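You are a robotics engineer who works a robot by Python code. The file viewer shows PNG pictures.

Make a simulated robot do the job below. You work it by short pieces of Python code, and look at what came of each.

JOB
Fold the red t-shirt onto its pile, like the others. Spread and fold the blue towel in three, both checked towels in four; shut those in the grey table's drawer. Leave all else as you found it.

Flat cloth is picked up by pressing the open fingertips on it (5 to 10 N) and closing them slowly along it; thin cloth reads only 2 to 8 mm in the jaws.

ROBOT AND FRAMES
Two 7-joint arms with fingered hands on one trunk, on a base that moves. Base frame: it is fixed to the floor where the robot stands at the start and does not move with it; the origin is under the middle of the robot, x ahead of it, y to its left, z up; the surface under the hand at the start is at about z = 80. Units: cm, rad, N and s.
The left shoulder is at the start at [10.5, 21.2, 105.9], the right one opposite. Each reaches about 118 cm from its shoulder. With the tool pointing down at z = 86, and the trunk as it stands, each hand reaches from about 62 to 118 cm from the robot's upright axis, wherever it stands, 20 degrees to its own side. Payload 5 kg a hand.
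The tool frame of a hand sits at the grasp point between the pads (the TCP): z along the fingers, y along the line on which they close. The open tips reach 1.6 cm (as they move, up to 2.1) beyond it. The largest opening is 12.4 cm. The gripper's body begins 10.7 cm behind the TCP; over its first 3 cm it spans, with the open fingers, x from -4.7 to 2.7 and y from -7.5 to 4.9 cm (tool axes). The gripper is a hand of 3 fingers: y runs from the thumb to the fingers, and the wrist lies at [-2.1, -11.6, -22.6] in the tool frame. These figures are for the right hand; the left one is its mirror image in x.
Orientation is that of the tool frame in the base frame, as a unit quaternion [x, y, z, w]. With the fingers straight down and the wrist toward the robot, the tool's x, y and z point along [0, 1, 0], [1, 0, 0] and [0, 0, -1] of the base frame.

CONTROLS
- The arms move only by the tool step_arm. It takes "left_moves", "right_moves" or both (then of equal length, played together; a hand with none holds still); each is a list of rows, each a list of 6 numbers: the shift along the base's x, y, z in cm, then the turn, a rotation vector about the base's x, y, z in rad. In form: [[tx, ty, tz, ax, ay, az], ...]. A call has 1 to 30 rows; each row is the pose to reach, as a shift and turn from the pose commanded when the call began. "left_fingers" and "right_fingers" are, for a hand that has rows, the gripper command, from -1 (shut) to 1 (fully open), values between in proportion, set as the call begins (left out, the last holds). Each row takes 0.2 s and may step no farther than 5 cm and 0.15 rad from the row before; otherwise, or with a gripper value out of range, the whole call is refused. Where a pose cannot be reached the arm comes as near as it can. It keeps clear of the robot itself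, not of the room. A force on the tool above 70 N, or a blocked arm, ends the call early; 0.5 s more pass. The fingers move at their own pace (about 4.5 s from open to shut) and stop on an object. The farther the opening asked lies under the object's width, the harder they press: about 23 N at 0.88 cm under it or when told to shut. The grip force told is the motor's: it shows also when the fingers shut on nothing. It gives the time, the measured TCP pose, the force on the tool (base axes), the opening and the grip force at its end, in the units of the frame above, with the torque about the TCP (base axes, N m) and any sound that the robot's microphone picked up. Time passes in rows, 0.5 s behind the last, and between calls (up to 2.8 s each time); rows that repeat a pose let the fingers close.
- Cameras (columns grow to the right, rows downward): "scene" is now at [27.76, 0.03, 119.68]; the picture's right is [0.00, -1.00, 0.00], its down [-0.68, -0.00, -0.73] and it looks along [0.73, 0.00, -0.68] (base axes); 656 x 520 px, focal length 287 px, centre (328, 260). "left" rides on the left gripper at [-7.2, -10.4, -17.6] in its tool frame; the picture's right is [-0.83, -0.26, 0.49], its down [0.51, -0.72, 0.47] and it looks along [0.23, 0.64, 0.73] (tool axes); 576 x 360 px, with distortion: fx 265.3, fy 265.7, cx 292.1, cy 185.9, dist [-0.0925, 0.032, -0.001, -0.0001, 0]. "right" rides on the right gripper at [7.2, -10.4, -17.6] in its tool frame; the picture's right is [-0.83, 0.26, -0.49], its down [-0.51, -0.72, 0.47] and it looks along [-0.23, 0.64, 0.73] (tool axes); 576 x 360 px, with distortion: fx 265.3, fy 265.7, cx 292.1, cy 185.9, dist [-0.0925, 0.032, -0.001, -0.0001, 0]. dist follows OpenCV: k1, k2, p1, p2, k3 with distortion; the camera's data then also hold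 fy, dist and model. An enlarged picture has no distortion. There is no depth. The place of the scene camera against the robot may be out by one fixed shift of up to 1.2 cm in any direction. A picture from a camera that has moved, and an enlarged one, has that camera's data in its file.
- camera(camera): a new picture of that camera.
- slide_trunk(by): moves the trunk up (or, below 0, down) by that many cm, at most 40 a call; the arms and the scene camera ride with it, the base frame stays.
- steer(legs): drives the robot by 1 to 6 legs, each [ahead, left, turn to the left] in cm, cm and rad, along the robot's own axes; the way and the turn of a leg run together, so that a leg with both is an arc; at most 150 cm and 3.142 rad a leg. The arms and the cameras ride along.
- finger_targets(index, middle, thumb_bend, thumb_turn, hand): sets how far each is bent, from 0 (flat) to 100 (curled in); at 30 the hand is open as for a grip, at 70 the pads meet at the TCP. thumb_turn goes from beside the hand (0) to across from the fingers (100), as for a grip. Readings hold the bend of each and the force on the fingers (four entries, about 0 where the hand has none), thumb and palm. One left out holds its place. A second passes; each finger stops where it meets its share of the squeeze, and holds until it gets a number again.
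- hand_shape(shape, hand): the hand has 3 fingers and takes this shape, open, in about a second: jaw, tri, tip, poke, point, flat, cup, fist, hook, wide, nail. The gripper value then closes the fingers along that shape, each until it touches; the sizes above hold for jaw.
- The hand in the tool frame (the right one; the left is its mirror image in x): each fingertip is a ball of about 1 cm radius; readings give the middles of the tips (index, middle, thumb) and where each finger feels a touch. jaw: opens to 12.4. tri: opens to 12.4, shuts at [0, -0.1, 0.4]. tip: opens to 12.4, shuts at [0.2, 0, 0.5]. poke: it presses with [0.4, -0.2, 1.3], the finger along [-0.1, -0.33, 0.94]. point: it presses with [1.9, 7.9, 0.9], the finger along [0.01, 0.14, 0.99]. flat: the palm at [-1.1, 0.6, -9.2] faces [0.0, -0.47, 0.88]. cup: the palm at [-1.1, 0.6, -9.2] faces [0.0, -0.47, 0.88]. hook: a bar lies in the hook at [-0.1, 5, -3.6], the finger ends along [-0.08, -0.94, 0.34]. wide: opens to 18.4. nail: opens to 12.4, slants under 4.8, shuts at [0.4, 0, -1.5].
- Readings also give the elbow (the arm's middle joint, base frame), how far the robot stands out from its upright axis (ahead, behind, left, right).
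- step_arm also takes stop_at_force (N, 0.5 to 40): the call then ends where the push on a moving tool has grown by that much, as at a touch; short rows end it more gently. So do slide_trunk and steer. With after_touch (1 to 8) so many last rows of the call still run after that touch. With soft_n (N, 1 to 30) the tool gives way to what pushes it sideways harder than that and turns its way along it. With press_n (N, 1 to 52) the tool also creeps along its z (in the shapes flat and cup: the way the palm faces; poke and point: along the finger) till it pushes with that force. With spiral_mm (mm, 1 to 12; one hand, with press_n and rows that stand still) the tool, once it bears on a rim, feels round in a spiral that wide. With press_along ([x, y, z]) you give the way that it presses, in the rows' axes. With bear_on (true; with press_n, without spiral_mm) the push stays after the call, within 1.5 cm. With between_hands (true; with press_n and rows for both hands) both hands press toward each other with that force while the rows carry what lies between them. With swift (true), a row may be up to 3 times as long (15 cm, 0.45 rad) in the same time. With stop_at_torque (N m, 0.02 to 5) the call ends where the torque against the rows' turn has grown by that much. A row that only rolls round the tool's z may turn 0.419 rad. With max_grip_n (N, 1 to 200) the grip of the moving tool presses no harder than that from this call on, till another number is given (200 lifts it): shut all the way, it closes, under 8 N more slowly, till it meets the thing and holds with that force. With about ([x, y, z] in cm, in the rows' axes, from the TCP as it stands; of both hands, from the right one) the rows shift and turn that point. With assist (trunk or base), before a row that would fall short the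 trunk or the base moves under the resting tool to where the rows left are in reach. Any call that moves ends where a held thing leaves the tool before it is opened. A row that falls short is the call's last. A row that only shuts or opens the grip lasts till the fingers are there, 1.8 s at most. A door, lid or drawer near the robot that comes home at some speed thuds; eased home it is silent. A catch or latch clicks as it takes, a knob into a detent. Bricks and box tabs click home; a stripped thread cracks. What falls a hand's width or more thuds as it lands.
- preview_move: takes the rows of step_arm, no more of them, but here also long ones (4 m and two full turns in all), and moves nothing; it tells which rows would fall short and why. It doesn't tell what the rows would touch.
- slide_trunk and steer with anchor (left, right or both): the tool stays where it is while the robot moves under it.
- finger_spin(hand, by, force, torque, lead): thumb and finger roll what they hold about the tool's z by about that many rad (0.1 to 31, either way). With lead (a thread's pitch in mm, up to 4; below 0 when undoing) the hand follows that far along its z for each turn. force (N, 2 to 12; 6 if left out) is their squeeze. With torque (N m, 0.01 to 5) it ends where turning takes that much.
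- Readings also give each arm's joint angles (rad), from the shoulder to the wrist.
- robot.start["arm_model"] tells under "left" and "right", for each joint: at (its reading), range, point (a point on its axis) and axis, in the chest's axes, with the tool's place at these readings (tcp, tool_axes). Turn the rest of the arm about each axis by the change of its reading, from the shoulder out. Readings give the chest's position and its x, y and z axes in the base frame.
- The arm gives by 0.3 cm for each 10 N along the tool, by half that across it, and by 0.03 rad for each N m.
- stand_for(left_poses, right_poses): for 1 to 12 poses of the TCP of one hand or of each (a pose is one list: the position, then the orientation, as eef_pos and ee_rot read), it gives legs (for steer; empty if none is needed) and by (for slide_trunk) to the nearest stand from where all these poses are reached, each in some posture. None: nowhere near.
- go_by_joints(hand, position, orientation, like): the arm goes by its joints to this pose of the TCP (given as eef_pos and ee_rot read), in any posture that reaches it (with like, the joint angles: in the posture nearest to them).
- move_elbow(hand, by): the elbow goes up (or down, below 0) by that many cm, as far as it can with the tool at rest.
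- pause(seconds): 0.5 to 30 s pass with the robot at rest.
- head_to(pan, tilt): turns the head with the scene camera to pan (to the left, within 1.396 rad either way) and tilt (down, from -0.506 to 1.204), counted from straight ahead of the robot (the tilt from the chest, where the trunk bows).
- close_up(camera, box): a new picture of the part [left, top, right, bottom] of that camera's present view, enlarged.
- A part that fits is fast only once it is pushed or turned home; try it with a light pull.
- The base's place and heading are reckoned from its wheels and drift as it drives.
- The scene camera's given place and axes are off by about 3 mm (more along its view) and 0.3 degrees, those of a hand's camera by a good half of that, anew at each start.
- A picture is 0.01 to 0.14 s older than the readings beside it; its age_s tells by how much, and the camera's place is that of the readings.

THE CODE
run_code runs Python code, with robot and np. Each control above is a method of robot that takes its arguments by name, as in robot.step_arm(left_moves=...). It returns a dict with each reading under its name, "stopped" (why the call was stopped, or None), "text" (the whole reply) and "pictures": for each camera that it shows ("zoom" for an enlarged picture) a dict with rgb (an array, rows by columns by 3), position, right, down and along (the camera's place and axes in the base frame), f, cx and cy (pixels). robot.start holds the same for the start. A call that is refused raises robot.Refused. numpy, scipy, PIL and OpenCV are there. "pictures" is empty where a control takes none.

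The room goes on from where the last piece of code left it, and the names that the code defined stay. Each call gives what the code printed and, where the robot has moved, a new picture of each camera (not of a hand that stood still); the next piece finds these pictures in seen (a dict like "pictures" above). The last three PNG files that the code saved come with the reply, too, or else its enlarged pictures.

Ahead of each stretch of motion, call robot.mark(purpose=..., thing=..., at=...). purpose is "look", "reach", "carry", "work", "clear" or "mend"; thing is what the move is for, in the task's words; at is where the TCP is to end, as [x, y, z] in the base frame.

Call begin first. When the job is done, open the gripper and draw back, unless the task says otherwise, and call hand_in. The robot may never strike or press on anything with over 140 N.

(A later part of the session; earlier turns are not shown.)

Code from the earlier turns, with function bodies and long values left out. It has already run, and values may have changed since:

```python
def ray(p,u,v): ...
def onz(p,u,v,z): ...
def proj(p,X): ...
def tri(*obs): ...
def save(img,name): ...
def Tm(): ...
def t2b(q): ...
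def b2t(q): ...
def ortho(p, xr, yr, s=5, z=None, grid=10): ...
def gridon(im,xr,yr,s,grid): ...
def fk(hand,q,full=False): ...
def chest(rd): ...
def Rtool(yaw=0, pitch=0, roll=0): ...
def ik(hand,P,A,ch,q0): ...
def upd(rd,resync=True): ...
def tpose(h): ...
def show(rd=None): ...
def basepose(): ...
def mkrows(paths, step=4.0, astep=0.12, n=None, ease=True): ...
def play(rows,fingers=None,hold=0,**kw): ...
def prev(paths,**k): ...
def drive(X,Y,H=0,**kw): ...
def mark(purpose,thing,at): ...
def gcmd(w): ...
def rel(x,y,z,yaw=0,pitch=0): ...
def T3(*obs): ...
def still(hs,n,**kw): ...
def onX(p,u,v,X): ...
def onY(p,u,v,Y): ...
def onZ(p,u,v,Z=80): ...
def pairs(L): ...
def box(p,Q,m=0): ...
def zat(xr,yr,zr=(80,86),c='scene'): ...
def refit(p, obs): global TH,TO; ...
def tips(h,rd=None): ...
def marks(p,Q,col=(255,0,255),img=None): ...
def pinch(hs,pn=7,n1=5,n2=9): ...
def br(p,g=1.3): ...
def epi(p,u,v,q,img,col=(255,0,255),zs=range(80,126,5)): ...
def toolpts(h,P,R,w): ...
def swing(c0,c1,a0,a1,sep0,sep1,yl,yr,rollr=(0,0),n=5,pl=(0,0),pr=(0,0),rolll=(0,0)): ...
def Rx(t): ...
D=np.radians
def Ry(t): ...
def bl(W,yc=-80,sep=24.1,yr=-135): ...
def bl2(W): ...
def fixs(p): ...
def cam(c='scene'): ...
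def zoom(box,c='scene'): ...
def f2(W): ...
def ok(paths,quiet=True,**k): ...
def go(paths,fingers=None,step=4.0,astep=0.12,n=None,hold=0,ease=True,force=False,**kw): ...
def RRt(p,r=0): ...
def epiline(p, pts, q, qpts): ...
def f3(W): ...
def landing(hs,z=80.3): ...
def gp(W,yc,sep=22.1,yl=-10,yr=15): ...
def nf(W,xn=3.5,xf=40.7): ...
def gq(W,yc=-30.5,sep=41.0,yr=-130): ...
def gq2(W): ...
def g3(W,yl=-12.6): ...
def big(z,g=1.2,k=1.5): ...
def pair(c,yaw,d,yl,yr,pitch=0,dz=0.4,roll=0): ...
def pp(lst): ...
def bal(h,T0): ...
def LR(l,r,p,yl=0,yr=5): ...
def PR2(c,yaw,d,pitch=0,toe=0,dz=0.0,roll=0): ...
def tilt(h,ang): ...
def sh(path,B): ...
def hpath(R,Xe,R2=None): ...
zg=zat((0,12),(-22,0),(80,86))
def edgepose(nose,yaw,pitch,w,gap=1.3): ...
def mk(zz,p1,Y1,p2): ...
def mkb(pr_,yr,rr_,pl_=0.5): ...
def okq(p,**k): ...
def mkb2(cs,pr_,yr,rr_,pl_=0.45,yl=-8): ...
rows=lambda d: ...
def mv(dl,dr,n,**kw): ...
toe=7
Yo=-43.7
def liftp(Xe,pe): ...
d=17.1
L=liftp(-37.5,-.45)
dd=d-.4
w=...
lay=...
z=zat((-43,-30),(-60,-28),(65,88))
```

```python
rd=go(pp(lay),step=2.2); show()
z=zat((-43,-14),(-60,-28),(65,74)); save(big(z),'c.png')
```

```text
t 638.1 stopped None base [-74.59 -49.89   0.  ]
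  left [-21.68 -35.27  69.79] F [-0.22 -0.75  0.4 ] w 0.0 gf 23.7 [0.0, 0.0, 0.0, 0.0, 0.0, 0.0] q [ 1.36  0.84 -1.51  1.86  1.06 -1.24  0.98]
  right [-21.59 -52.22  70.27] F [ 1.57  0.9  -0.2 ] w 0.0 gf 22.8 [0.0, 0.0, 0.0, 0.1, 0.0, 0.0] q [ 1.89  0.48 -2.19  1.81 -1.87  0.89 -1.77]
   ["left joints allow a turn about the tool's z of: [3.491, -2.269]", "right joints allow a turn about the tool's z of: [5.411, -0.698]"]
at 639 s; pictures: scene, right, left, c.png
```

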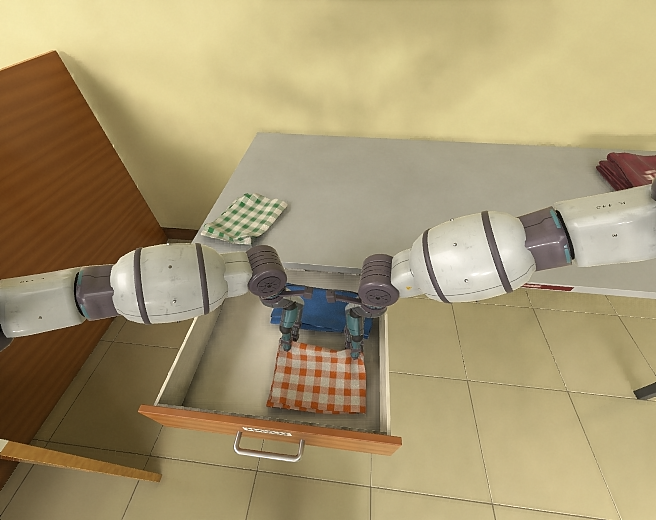

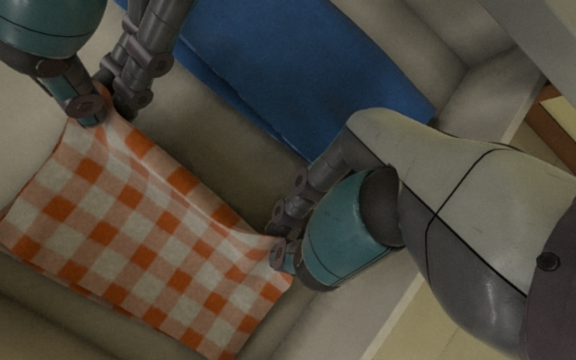

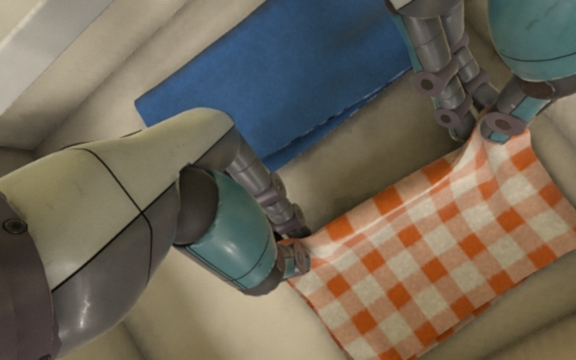

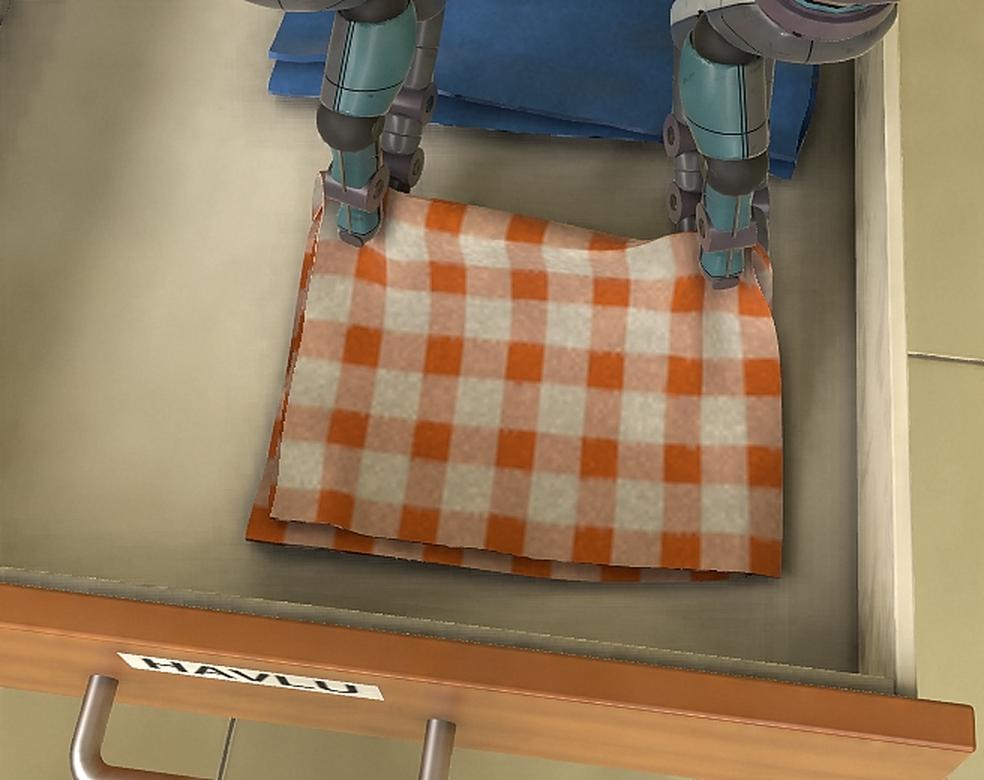

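```python
mark('clear','orange checked towel',[-20,-35,82])
rd=go(pp([PR2([-20.7,Yo,70.5],0,dd,-.62,toe=toe,dz=.4)]),fingers={'left':gcmd(3.8),'right':gcmd(3.8)},n=6); show()
z=zat((-43,-14),(-60,-28),(65,74)); save(big(z),'a.png')
```

```text
t 640.6 stopped None base [-74.58 -49.89   0.  ]
  left [-20.65 -35.26  69.92] F [ 0.07 -0.41  0.1 ] w 3.74 gf 0.1 [0.1, 0.0, 0.0, 0.0, 0.0, 0.1] q [ 1.37  0.83 -1.5   1.84  1.07 -1.24  0.96]
  right [-20.59 -52.18  70.35] F [ 1.59  0.36 -0.4 ] w 3.91 gf 0.1 [0.1, 0.0, 0.0, 0.0, 0.0, 0.1] q [ 1.89  0.47 -2.19  1.79 -1.85  0.89 -1.8 ]
   ["left joints allow a turn about the tool's z of: [3.491, -2.618]", "right joints allow a turn about the tool's z of: [5.411, -0.698]"]
at 641 s; pictures: scene, right, left, a.png
```

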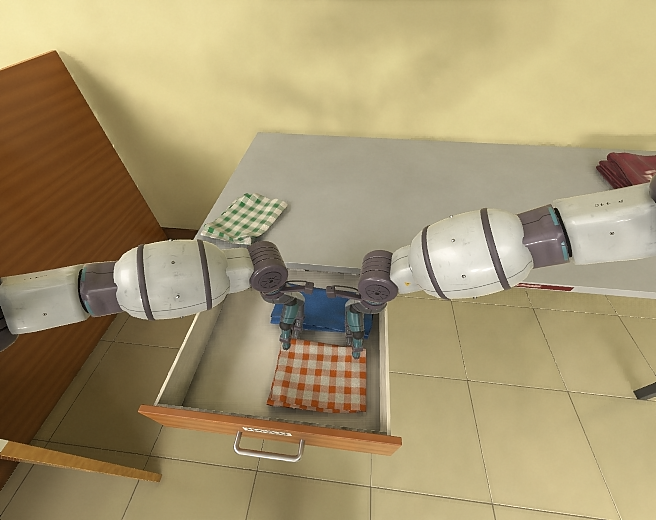

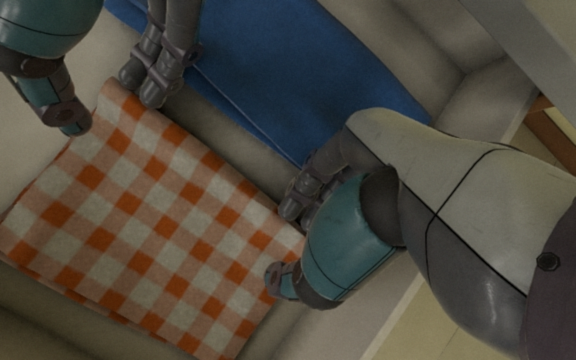

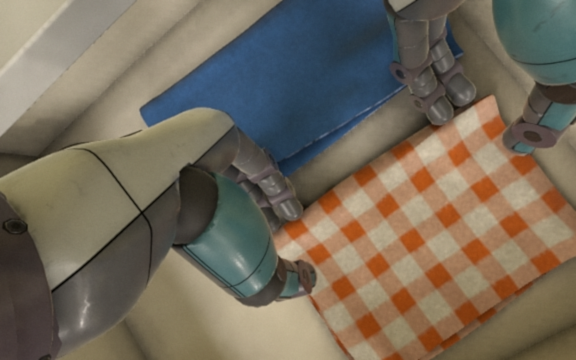

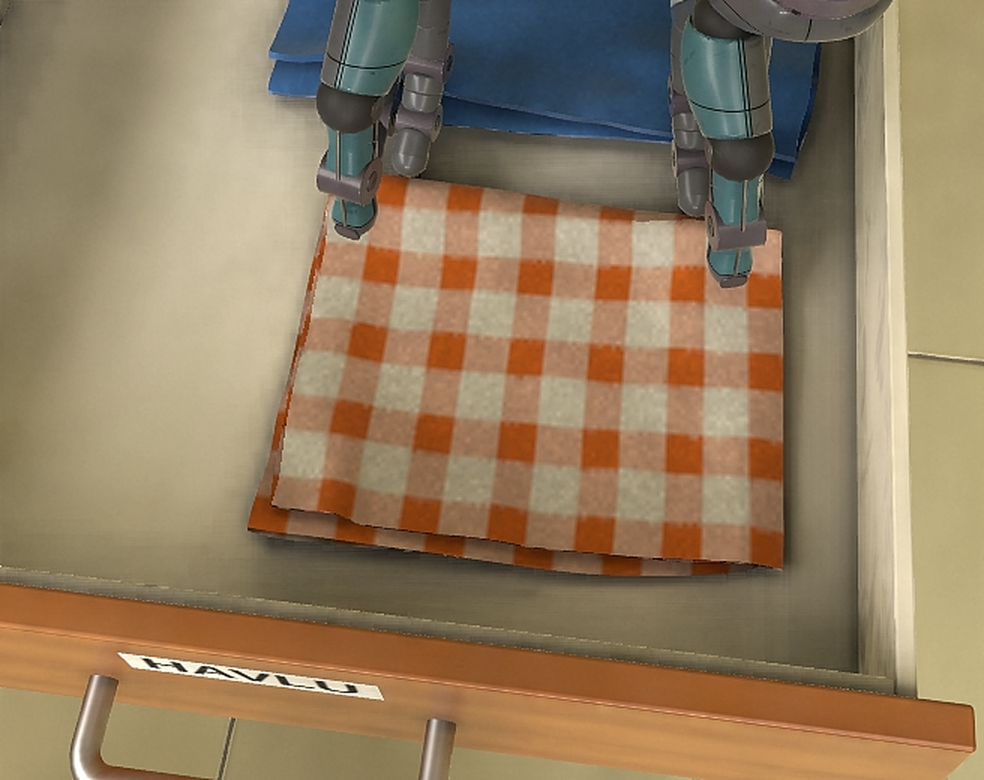

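```python
pth={'left':[([-19.2,-35.2,73],Ry(.6)@Rtool(D(-7),0,0)),([-19,-33,82],Ry(.4)@Rtool(D(-7),0,0)),([-12,-16,91],Rtool(D(-15),-0.1,0)),([-1,-3,91],Rtool(D(-25),0.1,0))],
     'right':[([-19.2,-52.2,73.4],Ry(.6)@Rtool(D(7),0,0)),([-19,-52,82.4],Ry(.4)@Rtool(D(7),0,0)),([-12,-42,91],Rtool(D(7),-0.1,0.1)),([-1,-26,91],Rtool(D(5),0,0.3))]}
mark('reach','green checked towel',[3,-7,85])
rd=go(pth,fingers={'left':gcmd(5),'right':gcmd(5)},step=3.8); show()
z=zat((-43,-14),(-60,-28),(65,70)); save(big(z),'a.png')
zgl=zat((0,10),(-22,-1),(80,86),'left'); save(big(zgl,1.2),'b.png')
zgr=zat((0,10),(-22,-1),(80,86),'right'); save(big(zgr,1.8),'c.png')
```

```text
t 644.2 stopped None base [-74.59 -49.89   0.  ]
  left [-1.02 -2.92 90.54] F [-0.24 -0.21  0.1 ] w 4.75 gf 0.2 [0.0, 0.0, 0.0, 0.0, 0.0, 0.0] q [ 1.53  1.31 -1.35  1.67  1.53 -0.62 -0.14]
  right [ -0.85 -26.23  90.45] F [ 0.78 -0.53  0.6 ] w 4.92 gf 0.0 [0.0, 0.1, 0.0, 0.0, 0.0, 0.1] q [ 2.    0.18 -1.93  1.61 -2.3   0.92 -1.32]
   ["left joints allow a turn about the tool's z of: [2.793, -2.967]", "right joints allow a turn about the tool's z of: [5.061, -2.269]"]
at 644 s; pictures: scene, right, left, a.png, b.png, c.png
```

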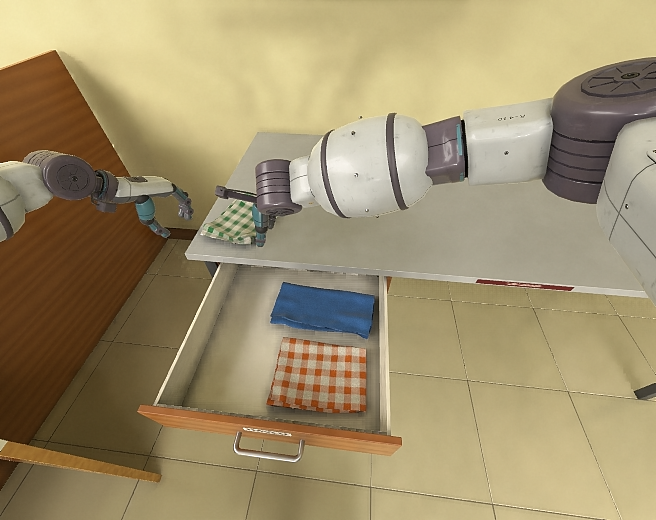

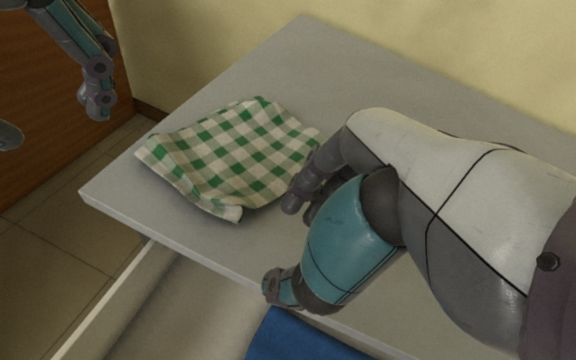

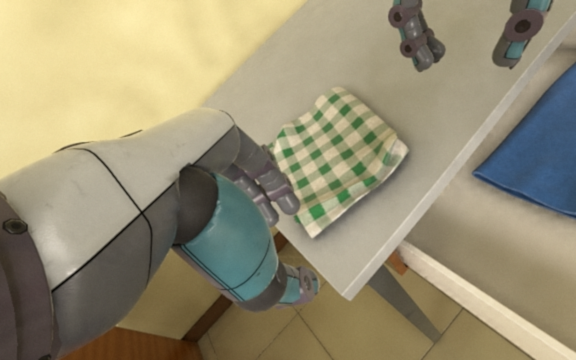

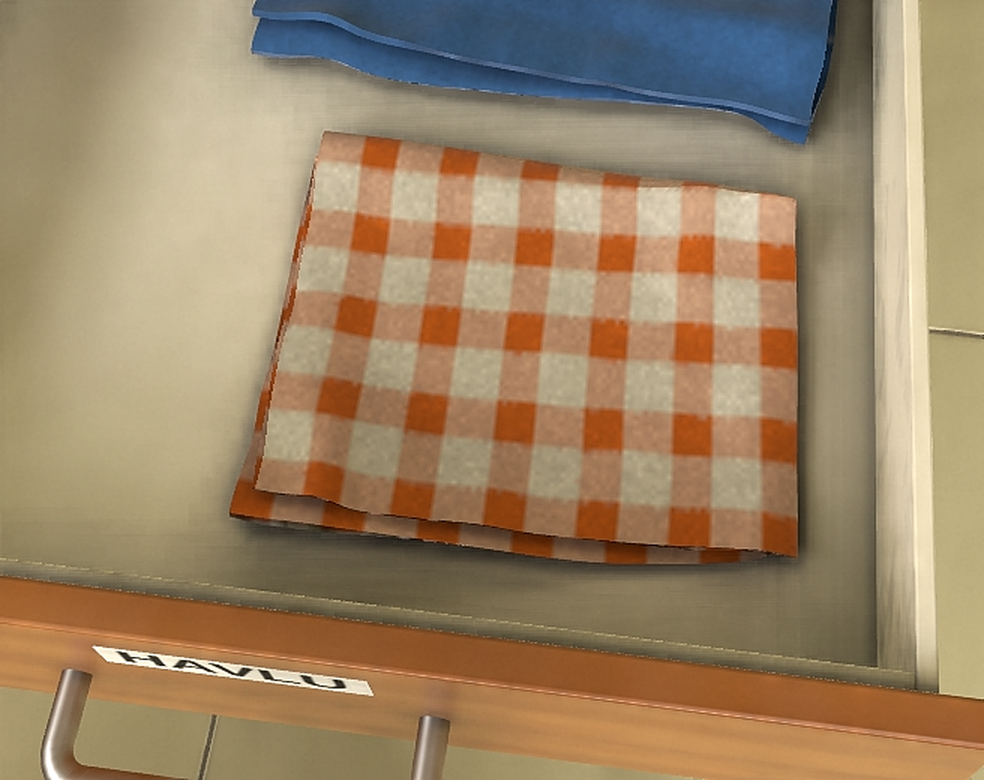

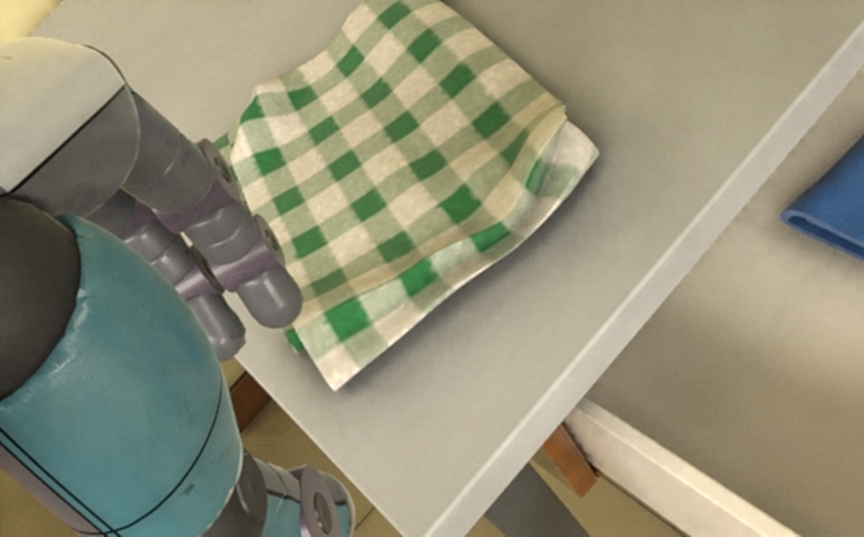

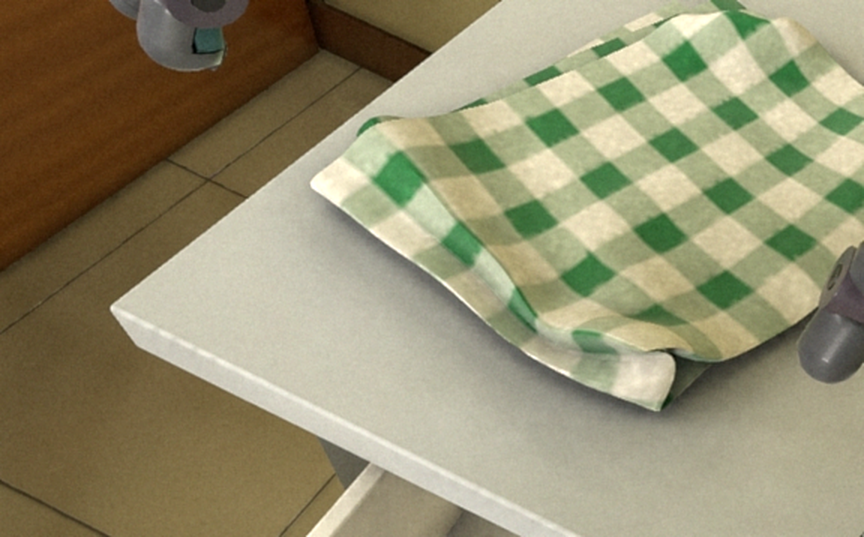

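```python
P_={'Ltip':((336,390),(310,185),(276,447)),'Rtip':((598,153),(660,410),(823,555)),'g1':((347,319),(400,178),(386,398)),'g2':((418,277),(463,245),(500,445)),'g3':((489,238),(520,310),(605,495)),'g4':((537,178),(590,342),(705,497)),'topR':((566,107),(672,349),(830,462)),'t1':((392,248),(532,217),(577,395)),'t2':((460,203),(588,274),(678,437)),'t3':((310,241),(553,126),(562,280)),'t4':((368,205),(604,177),(662,322)),'t5':((490,120),(717,288),(875,397)),'under':((293,342),(366,124),(318,348))}
for k,(l,r,s_) in P_.items():
    print(k,T3((zgl,l[0]/1.5,l[1]/1.5),(zgr,r[0]/1.5,r[1]/1.5),(zg,s_[0]/1.5,s_[1]/1.5)))
a=zoom([280,130,420,245],'left'); save(big(a,1.2,2),'a.png')
b=zoom([195,180,275,230],'right'); save(big(b,1.9,2),'b.png')
```

```text
Ltip (array([ 4.73, -4.09, 81.6 ]), array([0.35, 0.68, 0.37]))
Rtip (array([  2.89, -19.99,  80.65]), array([0.32, 0.55, 0.26]))
g1 (array([ 6.33, -6.87, 82.26]), array([0.31, 0.64, 0.38]))
g2 (array([  5.13, -10.42,  81.82]), array([0.29, 0.55, 0.3 ]))
g3 (array([  3.8 , -13.73,  81.48]), array([0.3 , 0.56, 0.28]))
g4 (array([  3.32, -16.89,  82.26]), array([0.29, 0.59, 0.34]))
topR (array([  3.95, -20.08,  83.22]), array([0.34, 0.7 , 0.4 ]))
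t1 (array([  8.35, -11.26,  80.83]), array([0.29, 0.55, 0.29]))
t2 (array([  6.69, -14.81,  81.11]), array([0.3 , 0.6 , 0.32]))
t3 (array([13.1 , -9.25, 80.99]), array([0.35, 0.67, 0.34]))
t4 (array([ 11.71, -12.65,  80.85]), array([0.36, 0.68, 0.34]))
t5 (array([  8.89, -19.67,  80.97]), array([0.31, 0.58, 0.29]))
under (array([ 7.66, -4.47, 82.68]), array([0.38, 0.69, 0.33]))
at 644 s; pictures: a.png, b.png
```

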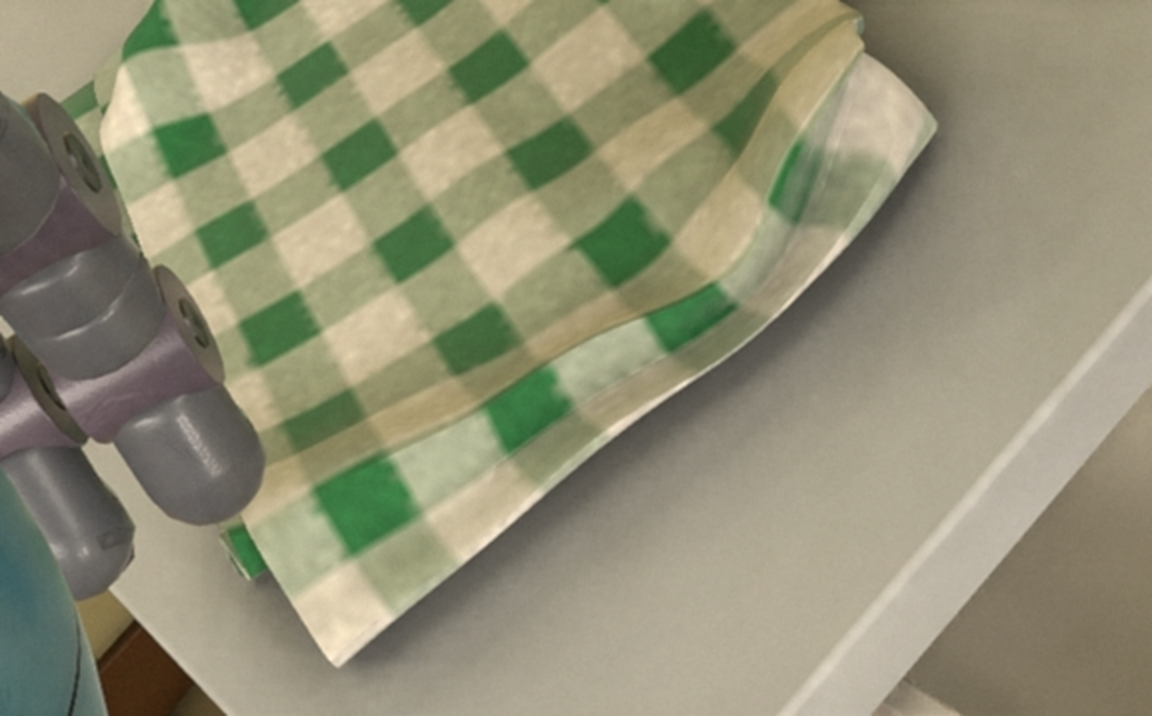

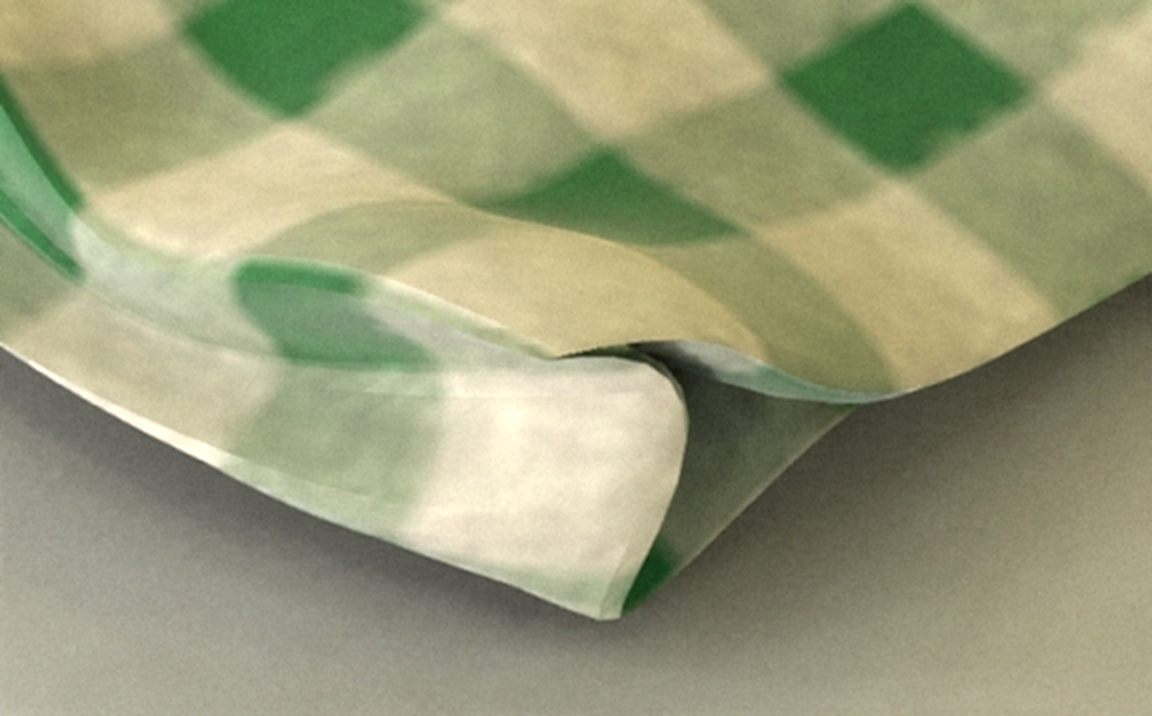

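```python
def PG(c,yaw,pitch,d=11.1,dz=.5,toe=12,roll=0.14): return pair(c,yaw,d,yaw-toe,yaw+toe,pitch,dz,roll)
c0=[5.5,-12.7,82.9]
g=[PG([4.6,-12.6,86.5],-8,0.08,d=12.5),PG(c0,-8,0.08)]
print(g[1][0][0],g[1][1][0])
Yg=-22.0
up=[PG([5.6,-12.7,87],-8,0.05,10.8),PG([8,-13.5,97],-8,0,10.8),PG([6,-16,104],-4,-0.1,10.8)]
car=[PG([-8,-20,104],0,-0.2,10.8),PG([-24,Yg,94],0,-0.5,10.8),PG([-35.5,Yg,88],0,-0.65,10.8)]
layg=[PG([-33,Yg,84],0,-0.65,10.8),PG([-25,Yg,76],0,-0.62,10.8),PG([-18.5,Yg,71],0,-0.62,10.8)]
print(ok(pp(g)),ok(pp(g[1:]+up),step=4.5),ok(pp(up[2:]+car+layg),step=4.8))
```

```text
[ 6.27 -7.2  82.9 ] [  4.73 -18.2   83.4 ]
True True True
at 644 s; pictures: scene
```

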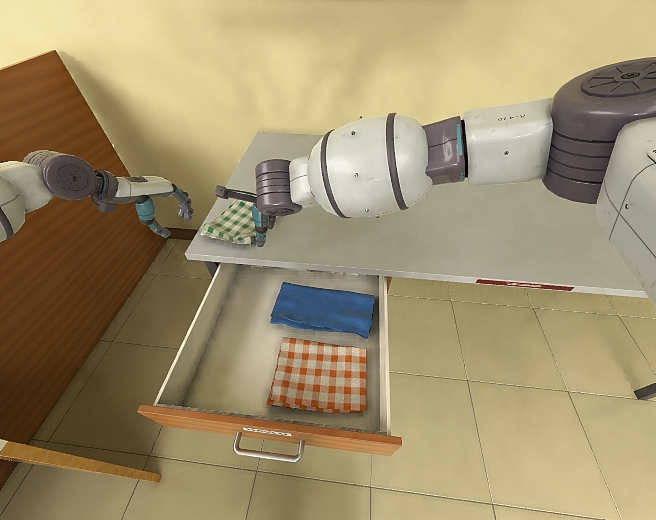

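```python
rd=go(pp(g),fingers={'left':gcmd(4.6),'right':gcmd(4.6)},step=2.6); show()
TL=np.array(rd['left_torque']); TR=np.array(rd['right_torque'])
rd=still(['left','right'],6,press_n=7); show()
bal('left',TL); bal('right',TR); print(tips('left'));print(tips('right'))
a=zoom([200,100,500,340],'left'); b=zoom([76,100,376,340],'right')
save(big(a,1.3),'a.png'); save(big(b,1.8),'b.png')
z=zat((0,12),(-23,-1),(80,86)); save(big(z),'c.png')
```

```text
t 646.1 stopped None base [-74.6  -49.88   0.  ]
  left [ 6.31 -7.11 82.37] F [-0.04 -0.67  0.3 ] w 4.63 gf 0.2 [0.0, 0.0, 0.0, 0.0, 0.1, 0.0] q [ 1.47  1.08 -1.35  1.4   1.6  -0.6  -0.14]
  right [  4.84 -18.4   82.88] F [ 0.17 -0.14  0.5 ] w 4.7 gf 0.1 [0.0, 0.1, 0.0, 0.1, 0.1, 0.1] q [ 1.78 -0.08 -1.83  1.19 -2.43  1.04 -1.54]
   ["left joints allow a turn about the tool's z of: [1.92, -3.316]", "right joints allow a turn about the tool's z of: [1.047, -0.873]"]
t 647.8 stopped None base [-74.58 -49.89   0.  ]
  left [ 6.32 -7.22 81.68] F [0.17 0.62 6.5 ] w 4.63 gf 0.0 [0.0, 0.1, 0.0, 0.0, 4.1, 0.0] q [ 1.46  1.07 -1.34  1.39  1.59 -0.59 -0.14]
  right [  4.84 -18.34  82.25] F [ 0.51 -1.42  8.1 ] w 4.54 gf 0.0 [0.1, 0.1, 0.0, 0.1, 6.4, 0.1] q [ 1.78 -0.09 -1.83  1.18 -2.43  1.03 -1.54]
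   ["left joints allow a turn about the tool's z of: [1.745, -1.745]", "right joints allow a turn about the tool's z of: [1.047, -0.873]"]
left torque in tool [ 0.07  0.04 -0.01] F tool [-0.14  0.43 -6.52]
right torque in tool [ 0.13 -0.05  0.01] F tool [-0.49  1.   -8.16]
[[ 9.06 -9.21 81.49]
 [ 9.89 -7.03 81.28]
 [ 3.17 -6.09 81.02]]
[[  8.03 -17.17  82.06]
 [  8.17 -19.47  81.85]
 [  1.59 -18.49  81.57]]
at 648 s; pictures: scene, right, left, a.png, b.png, c.png
```

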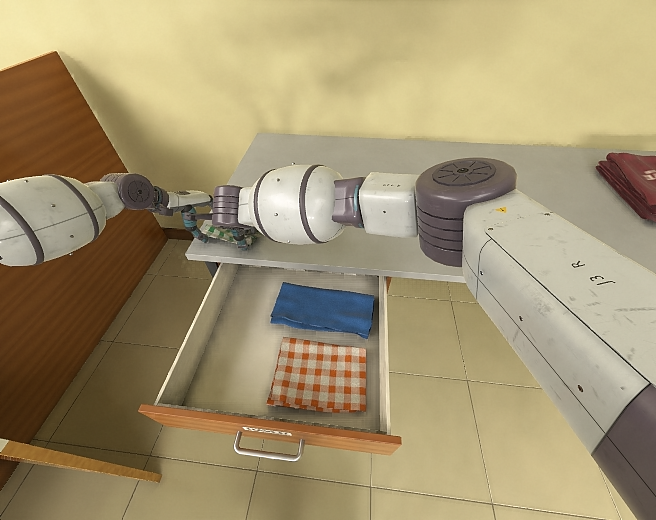

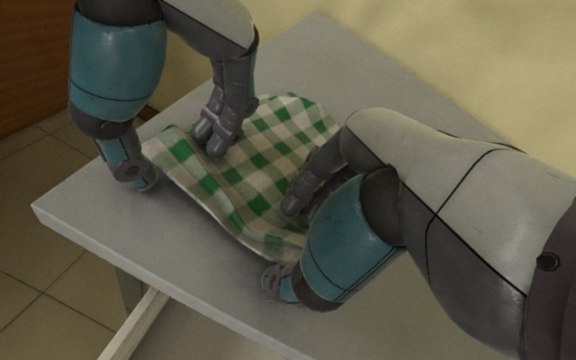

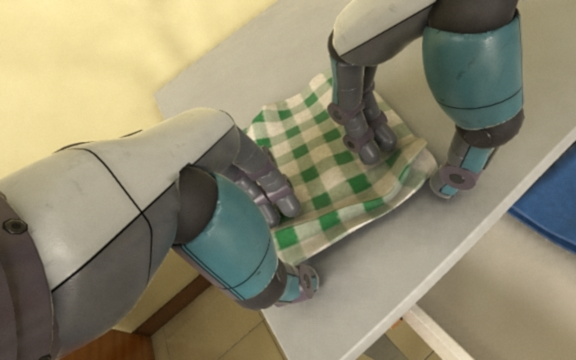

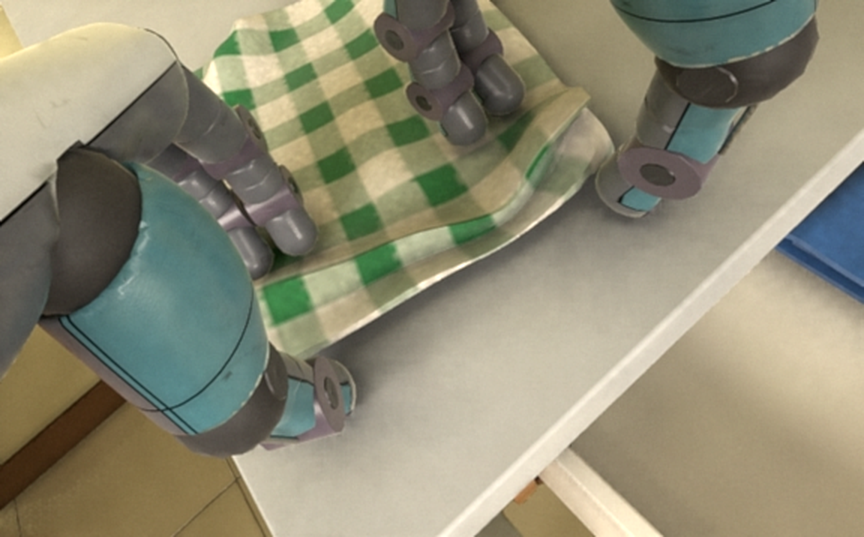

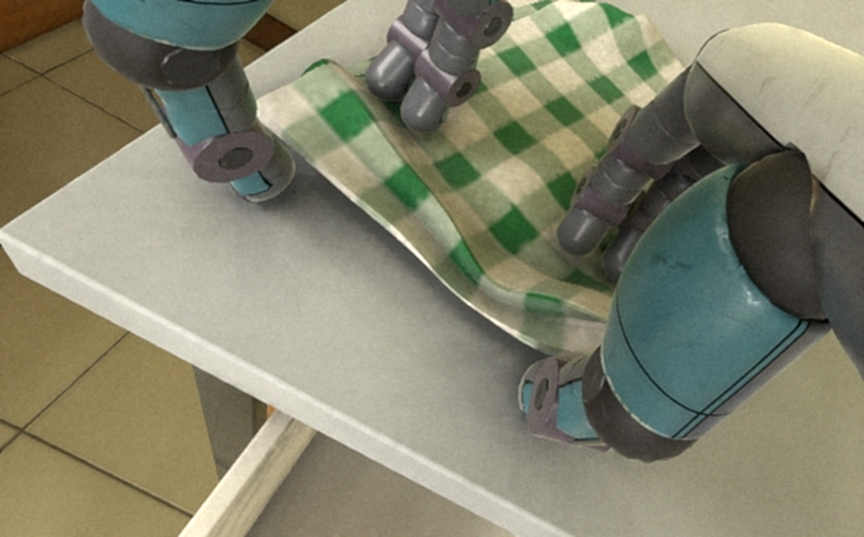

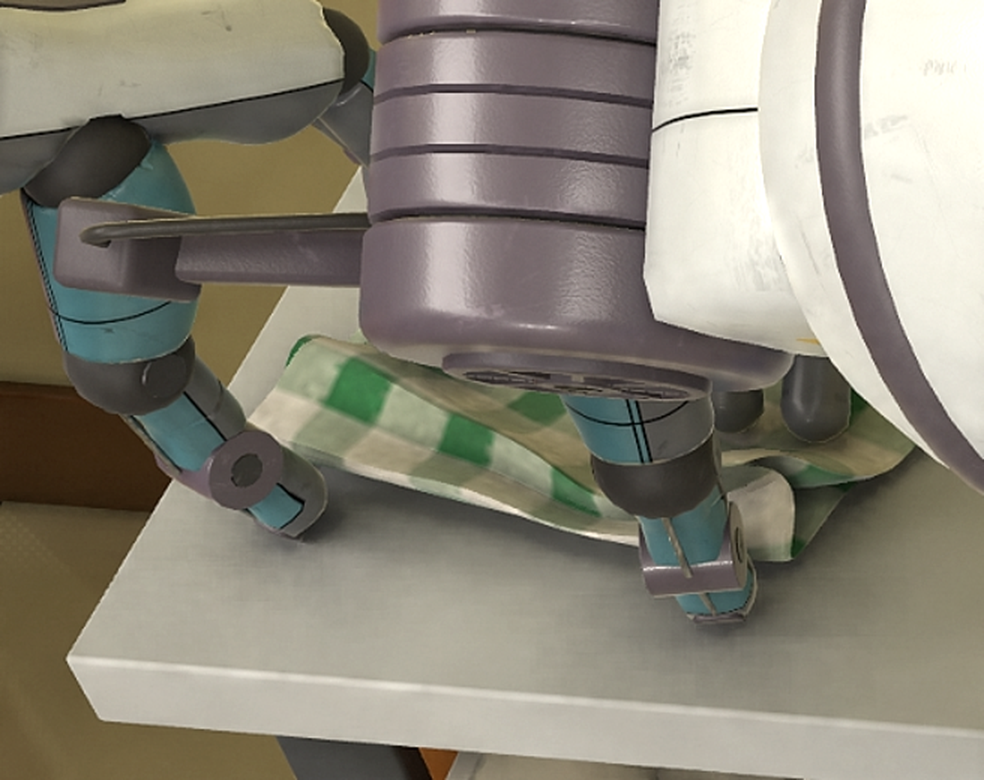

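```python
mark('work','green checked towel',[6.3,-7.2,81.7])
rd=upd(robot.step_arm(left_moves=[[0,0,0]+tilt('left',-0.008)]*10,right_moves=[[0,0,0]+tilt('right',-0.015)]*10,left_fingers=-1,right_fingers=-1,press_n=7)); show()
for h in ('left','right'): print(rd[h+'_fingertips'],rd[h+'_bend'])
a=zoom([200,100,500,340],'left'); b=zoom([76,100,376,340],'right')
save(big(a,1.3),'a.png'); save(big(b,1.8),'b.png')
z=zat((0,12),(-23,-1),(80,86)); save(big(z),'c.png')
```

```text
t 650.3 stopped None base [-74.59 -49.89   0.  ]
  left [ 6.33 -7.36 81.63] F [ 0.94 -0.9   6.9 ] w 0.55 gf 22.7 [0.0, 0.0, 0.0, 0.0, 0.0, 0.1] q [ 1.46  1.07 -1.34  1.39  1.59 -0.59 -0.14]
  right [  4.97 -18.26  82.16] F [ 0.62 -0.17  8.1 ] w 0.46 gf 23.1 [0.1, 0.0, 0.0, 0.1, 0.0, 0.1] q [ 1.77 -0.09 -1.83  1.17 -2.43  1.03 -1.55]
   ["left joints allow a turn about the tool's z of: [1.745, -1.745]", "right joints allow a turn about the tool's z of: [1.047, -0.873]"]
[[-1.04, 0.86, 0.55], [1.49, 2.35, 0.25], [-0.1, -1.18, 0.35]] [68.0, 63.0, 71.0, 100.0]
[[0.92, 1.49, 0.45], [-1.52, 2.24, 0.41], [0.01, -0.69, 0.37]] [67.0, 62.0, 70.0, 100.0]
at 651 s; pictures: scene, right, left, a.png, b.png, c.png
```

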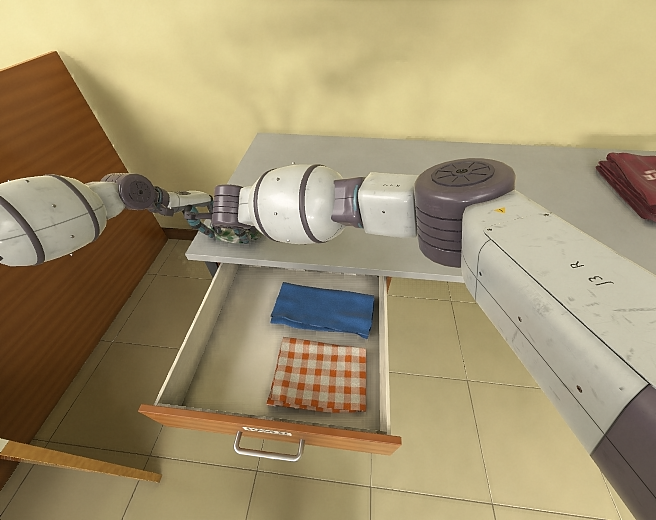

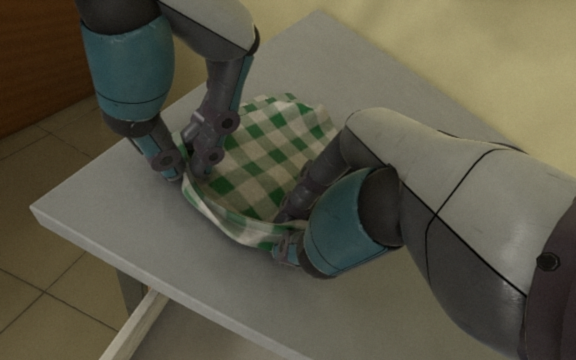

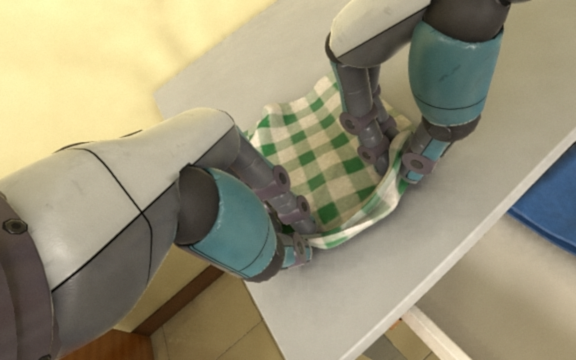

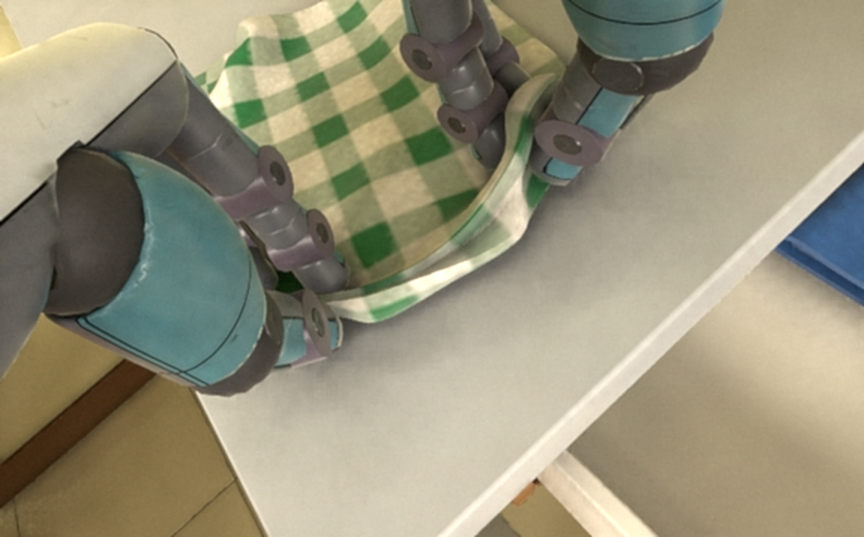

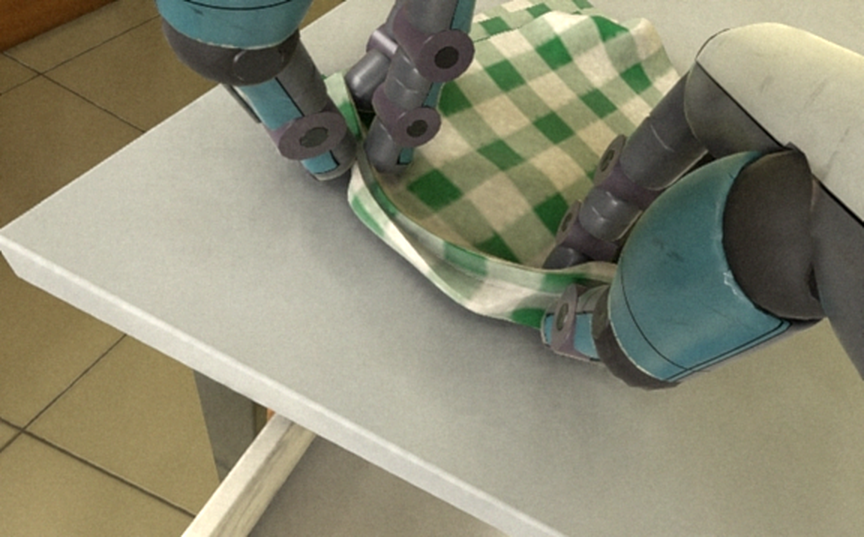

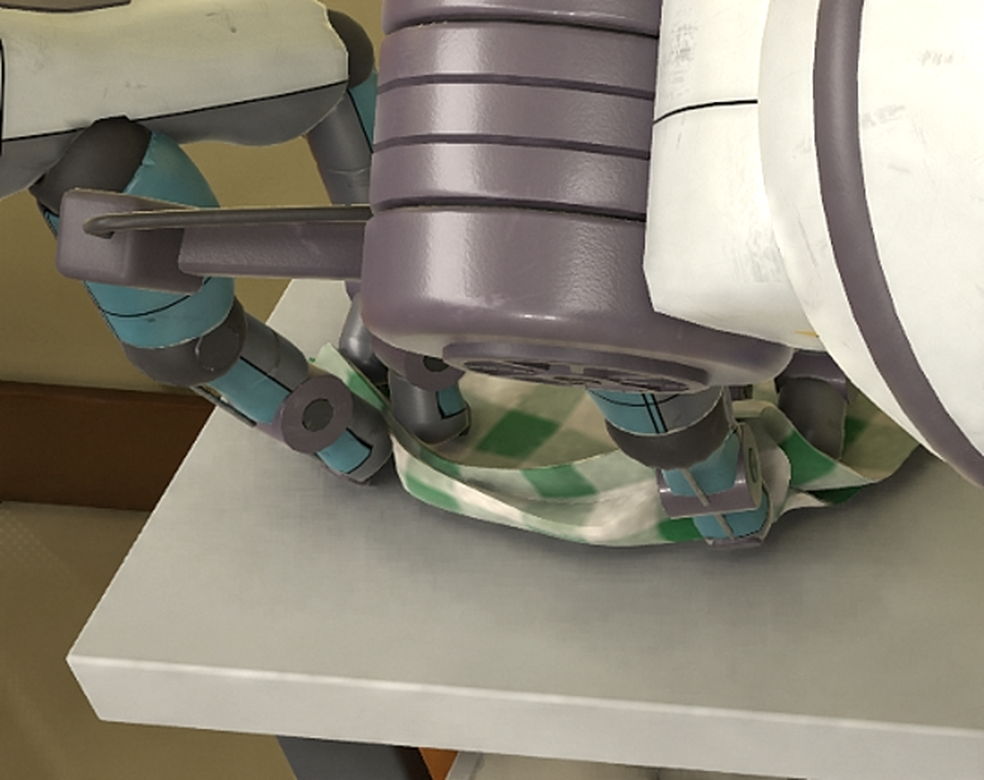

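```python
mark('carry','green checked towel',[-18.5,-16.5,71])
up=[PG([5.7,-12.8,85.5],-8,0.05,11.1),PG([8,-13.5,96],-7,0,11.3),PG([6,-16,104.5],-4,-0.1,11.4)]
rd=go(pp(up),step=2.6); show()
for h in ('left','right'): print(rd[h+'_fingertips'])
z=zat((0,12),(-30,-2),(80,108)); save(big(z),'c.png')
```

```text
t 654.1 stopped None base [-74.59 -49.89   0.  ]
  left [  6.37 -10.2  104.07] F [ 0.02 -3.81  0.  ] w 0.29 gf 23.0 [0.1, 0.1, 0.0, 0.0, 0.0, 0.0] q [ 1.8   1.07 -1.32  1.49  1.56 -1.1   0.16]
  right [  5.53 -21.64 104.62] F [ 0.52  3.06 -0.4 ] w 0.36 gf 23.1 [0.0, 0.1, 0.1, 0.1, 0.0, 0.1] q [ 1.95  0.04 -1.51  1.28 -2.06  1.25 -1.91]
   ["left joints allow a turn about the tool's z of: [1.745, -1.571]", "right joints allow a turn about the tool's z of: [1.222, -0.698]"]
[[-1.51, 0.71, 0.64], [1.49, 1.91, 0.25], [0.14, -0.81, 0.29]]
[[0.87, 1.37, 0.53], [-1.54, 1.99, 0.26], [0.1, -0.66, 0.38]]
at 655 s; pictures: scene, right, left, c.png
```

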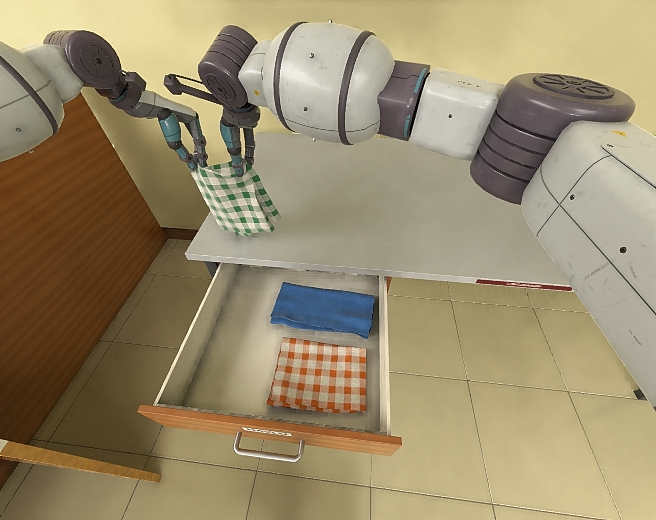

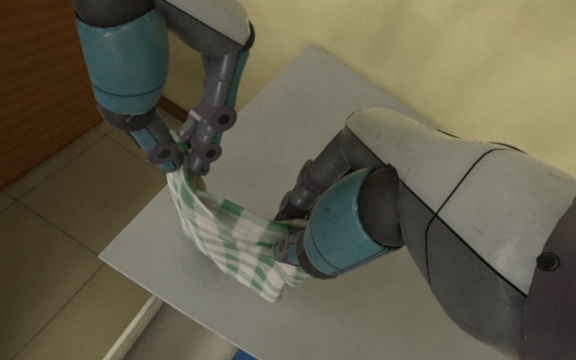

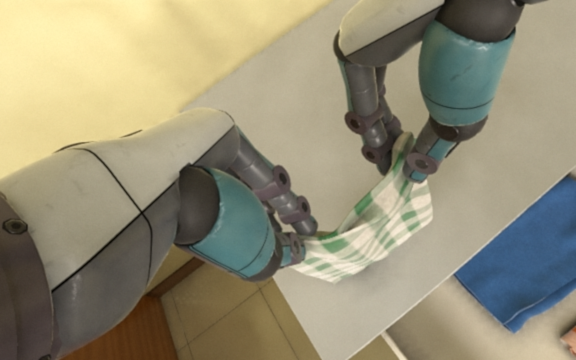

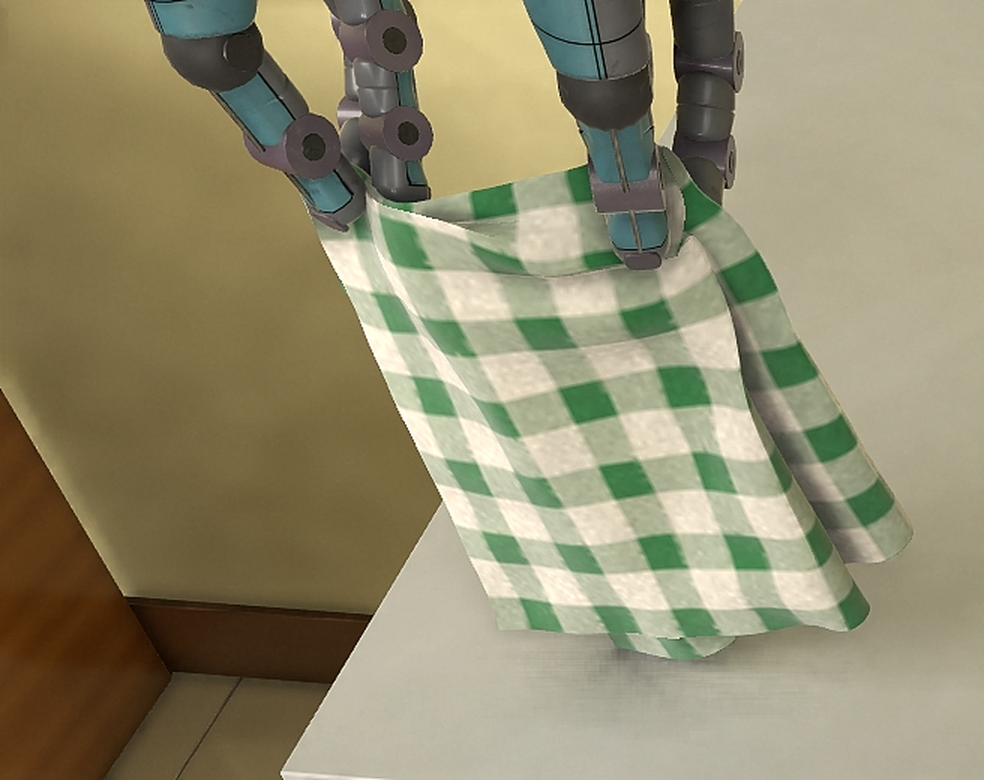

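```python
Yg=-21.7; dg=10.6
car=[PG([-8,-20,104.5],0,-0.2,dg),PG([-24,Yg,95],0,-0.5,dg),PG([-35,Yg,89],0,-0.65,dg)]
layg=[PG([-32.5,Yg,85],0,-0.65,dg),PG([-24.5,Yg,76.5],0,-0.62,dg),PG([-17.5,Yg,71.3],0,-0.62,dg)]
print(ok(pp(car+layg),step=3.2))
rd=go(pp(car),step=3.2); show()
z=zat((-43,-28),(-36,-8),(65,92)); save(big(z),'c.png')
```

```text
True
t 659.4 stopped None base [-74.58 -49.89   0.  ]
  left [-35.03 -16.35  88.51] F [ 0.59 -2.36  0.  ] w 0.17 gf 22.7 [0.1, 0.0, 0.1, 0.0, 0.0, 0.1] q [ 1.54  1.5  -1.5   2.25  1.52 -1.16  0.63]
  right [-35.11 -26.98  89.  ] F [ 1.72  2.06 -0.6 ] w 0.36 gf 23.5 [0.1, 0.0, 0.0, 0.0, 0.0, 0.0] q [ 1.66  0.23 -1.61  2.02 -1.93  1.37 -1.43]
   ["left joints allow a turn about the tool's z of: [3.491, -2.443]", "right joints allow a turn about the tool's z of: [6.109, -1.222]"]
at 660 s; pictures: scene, right, left, c.png
```

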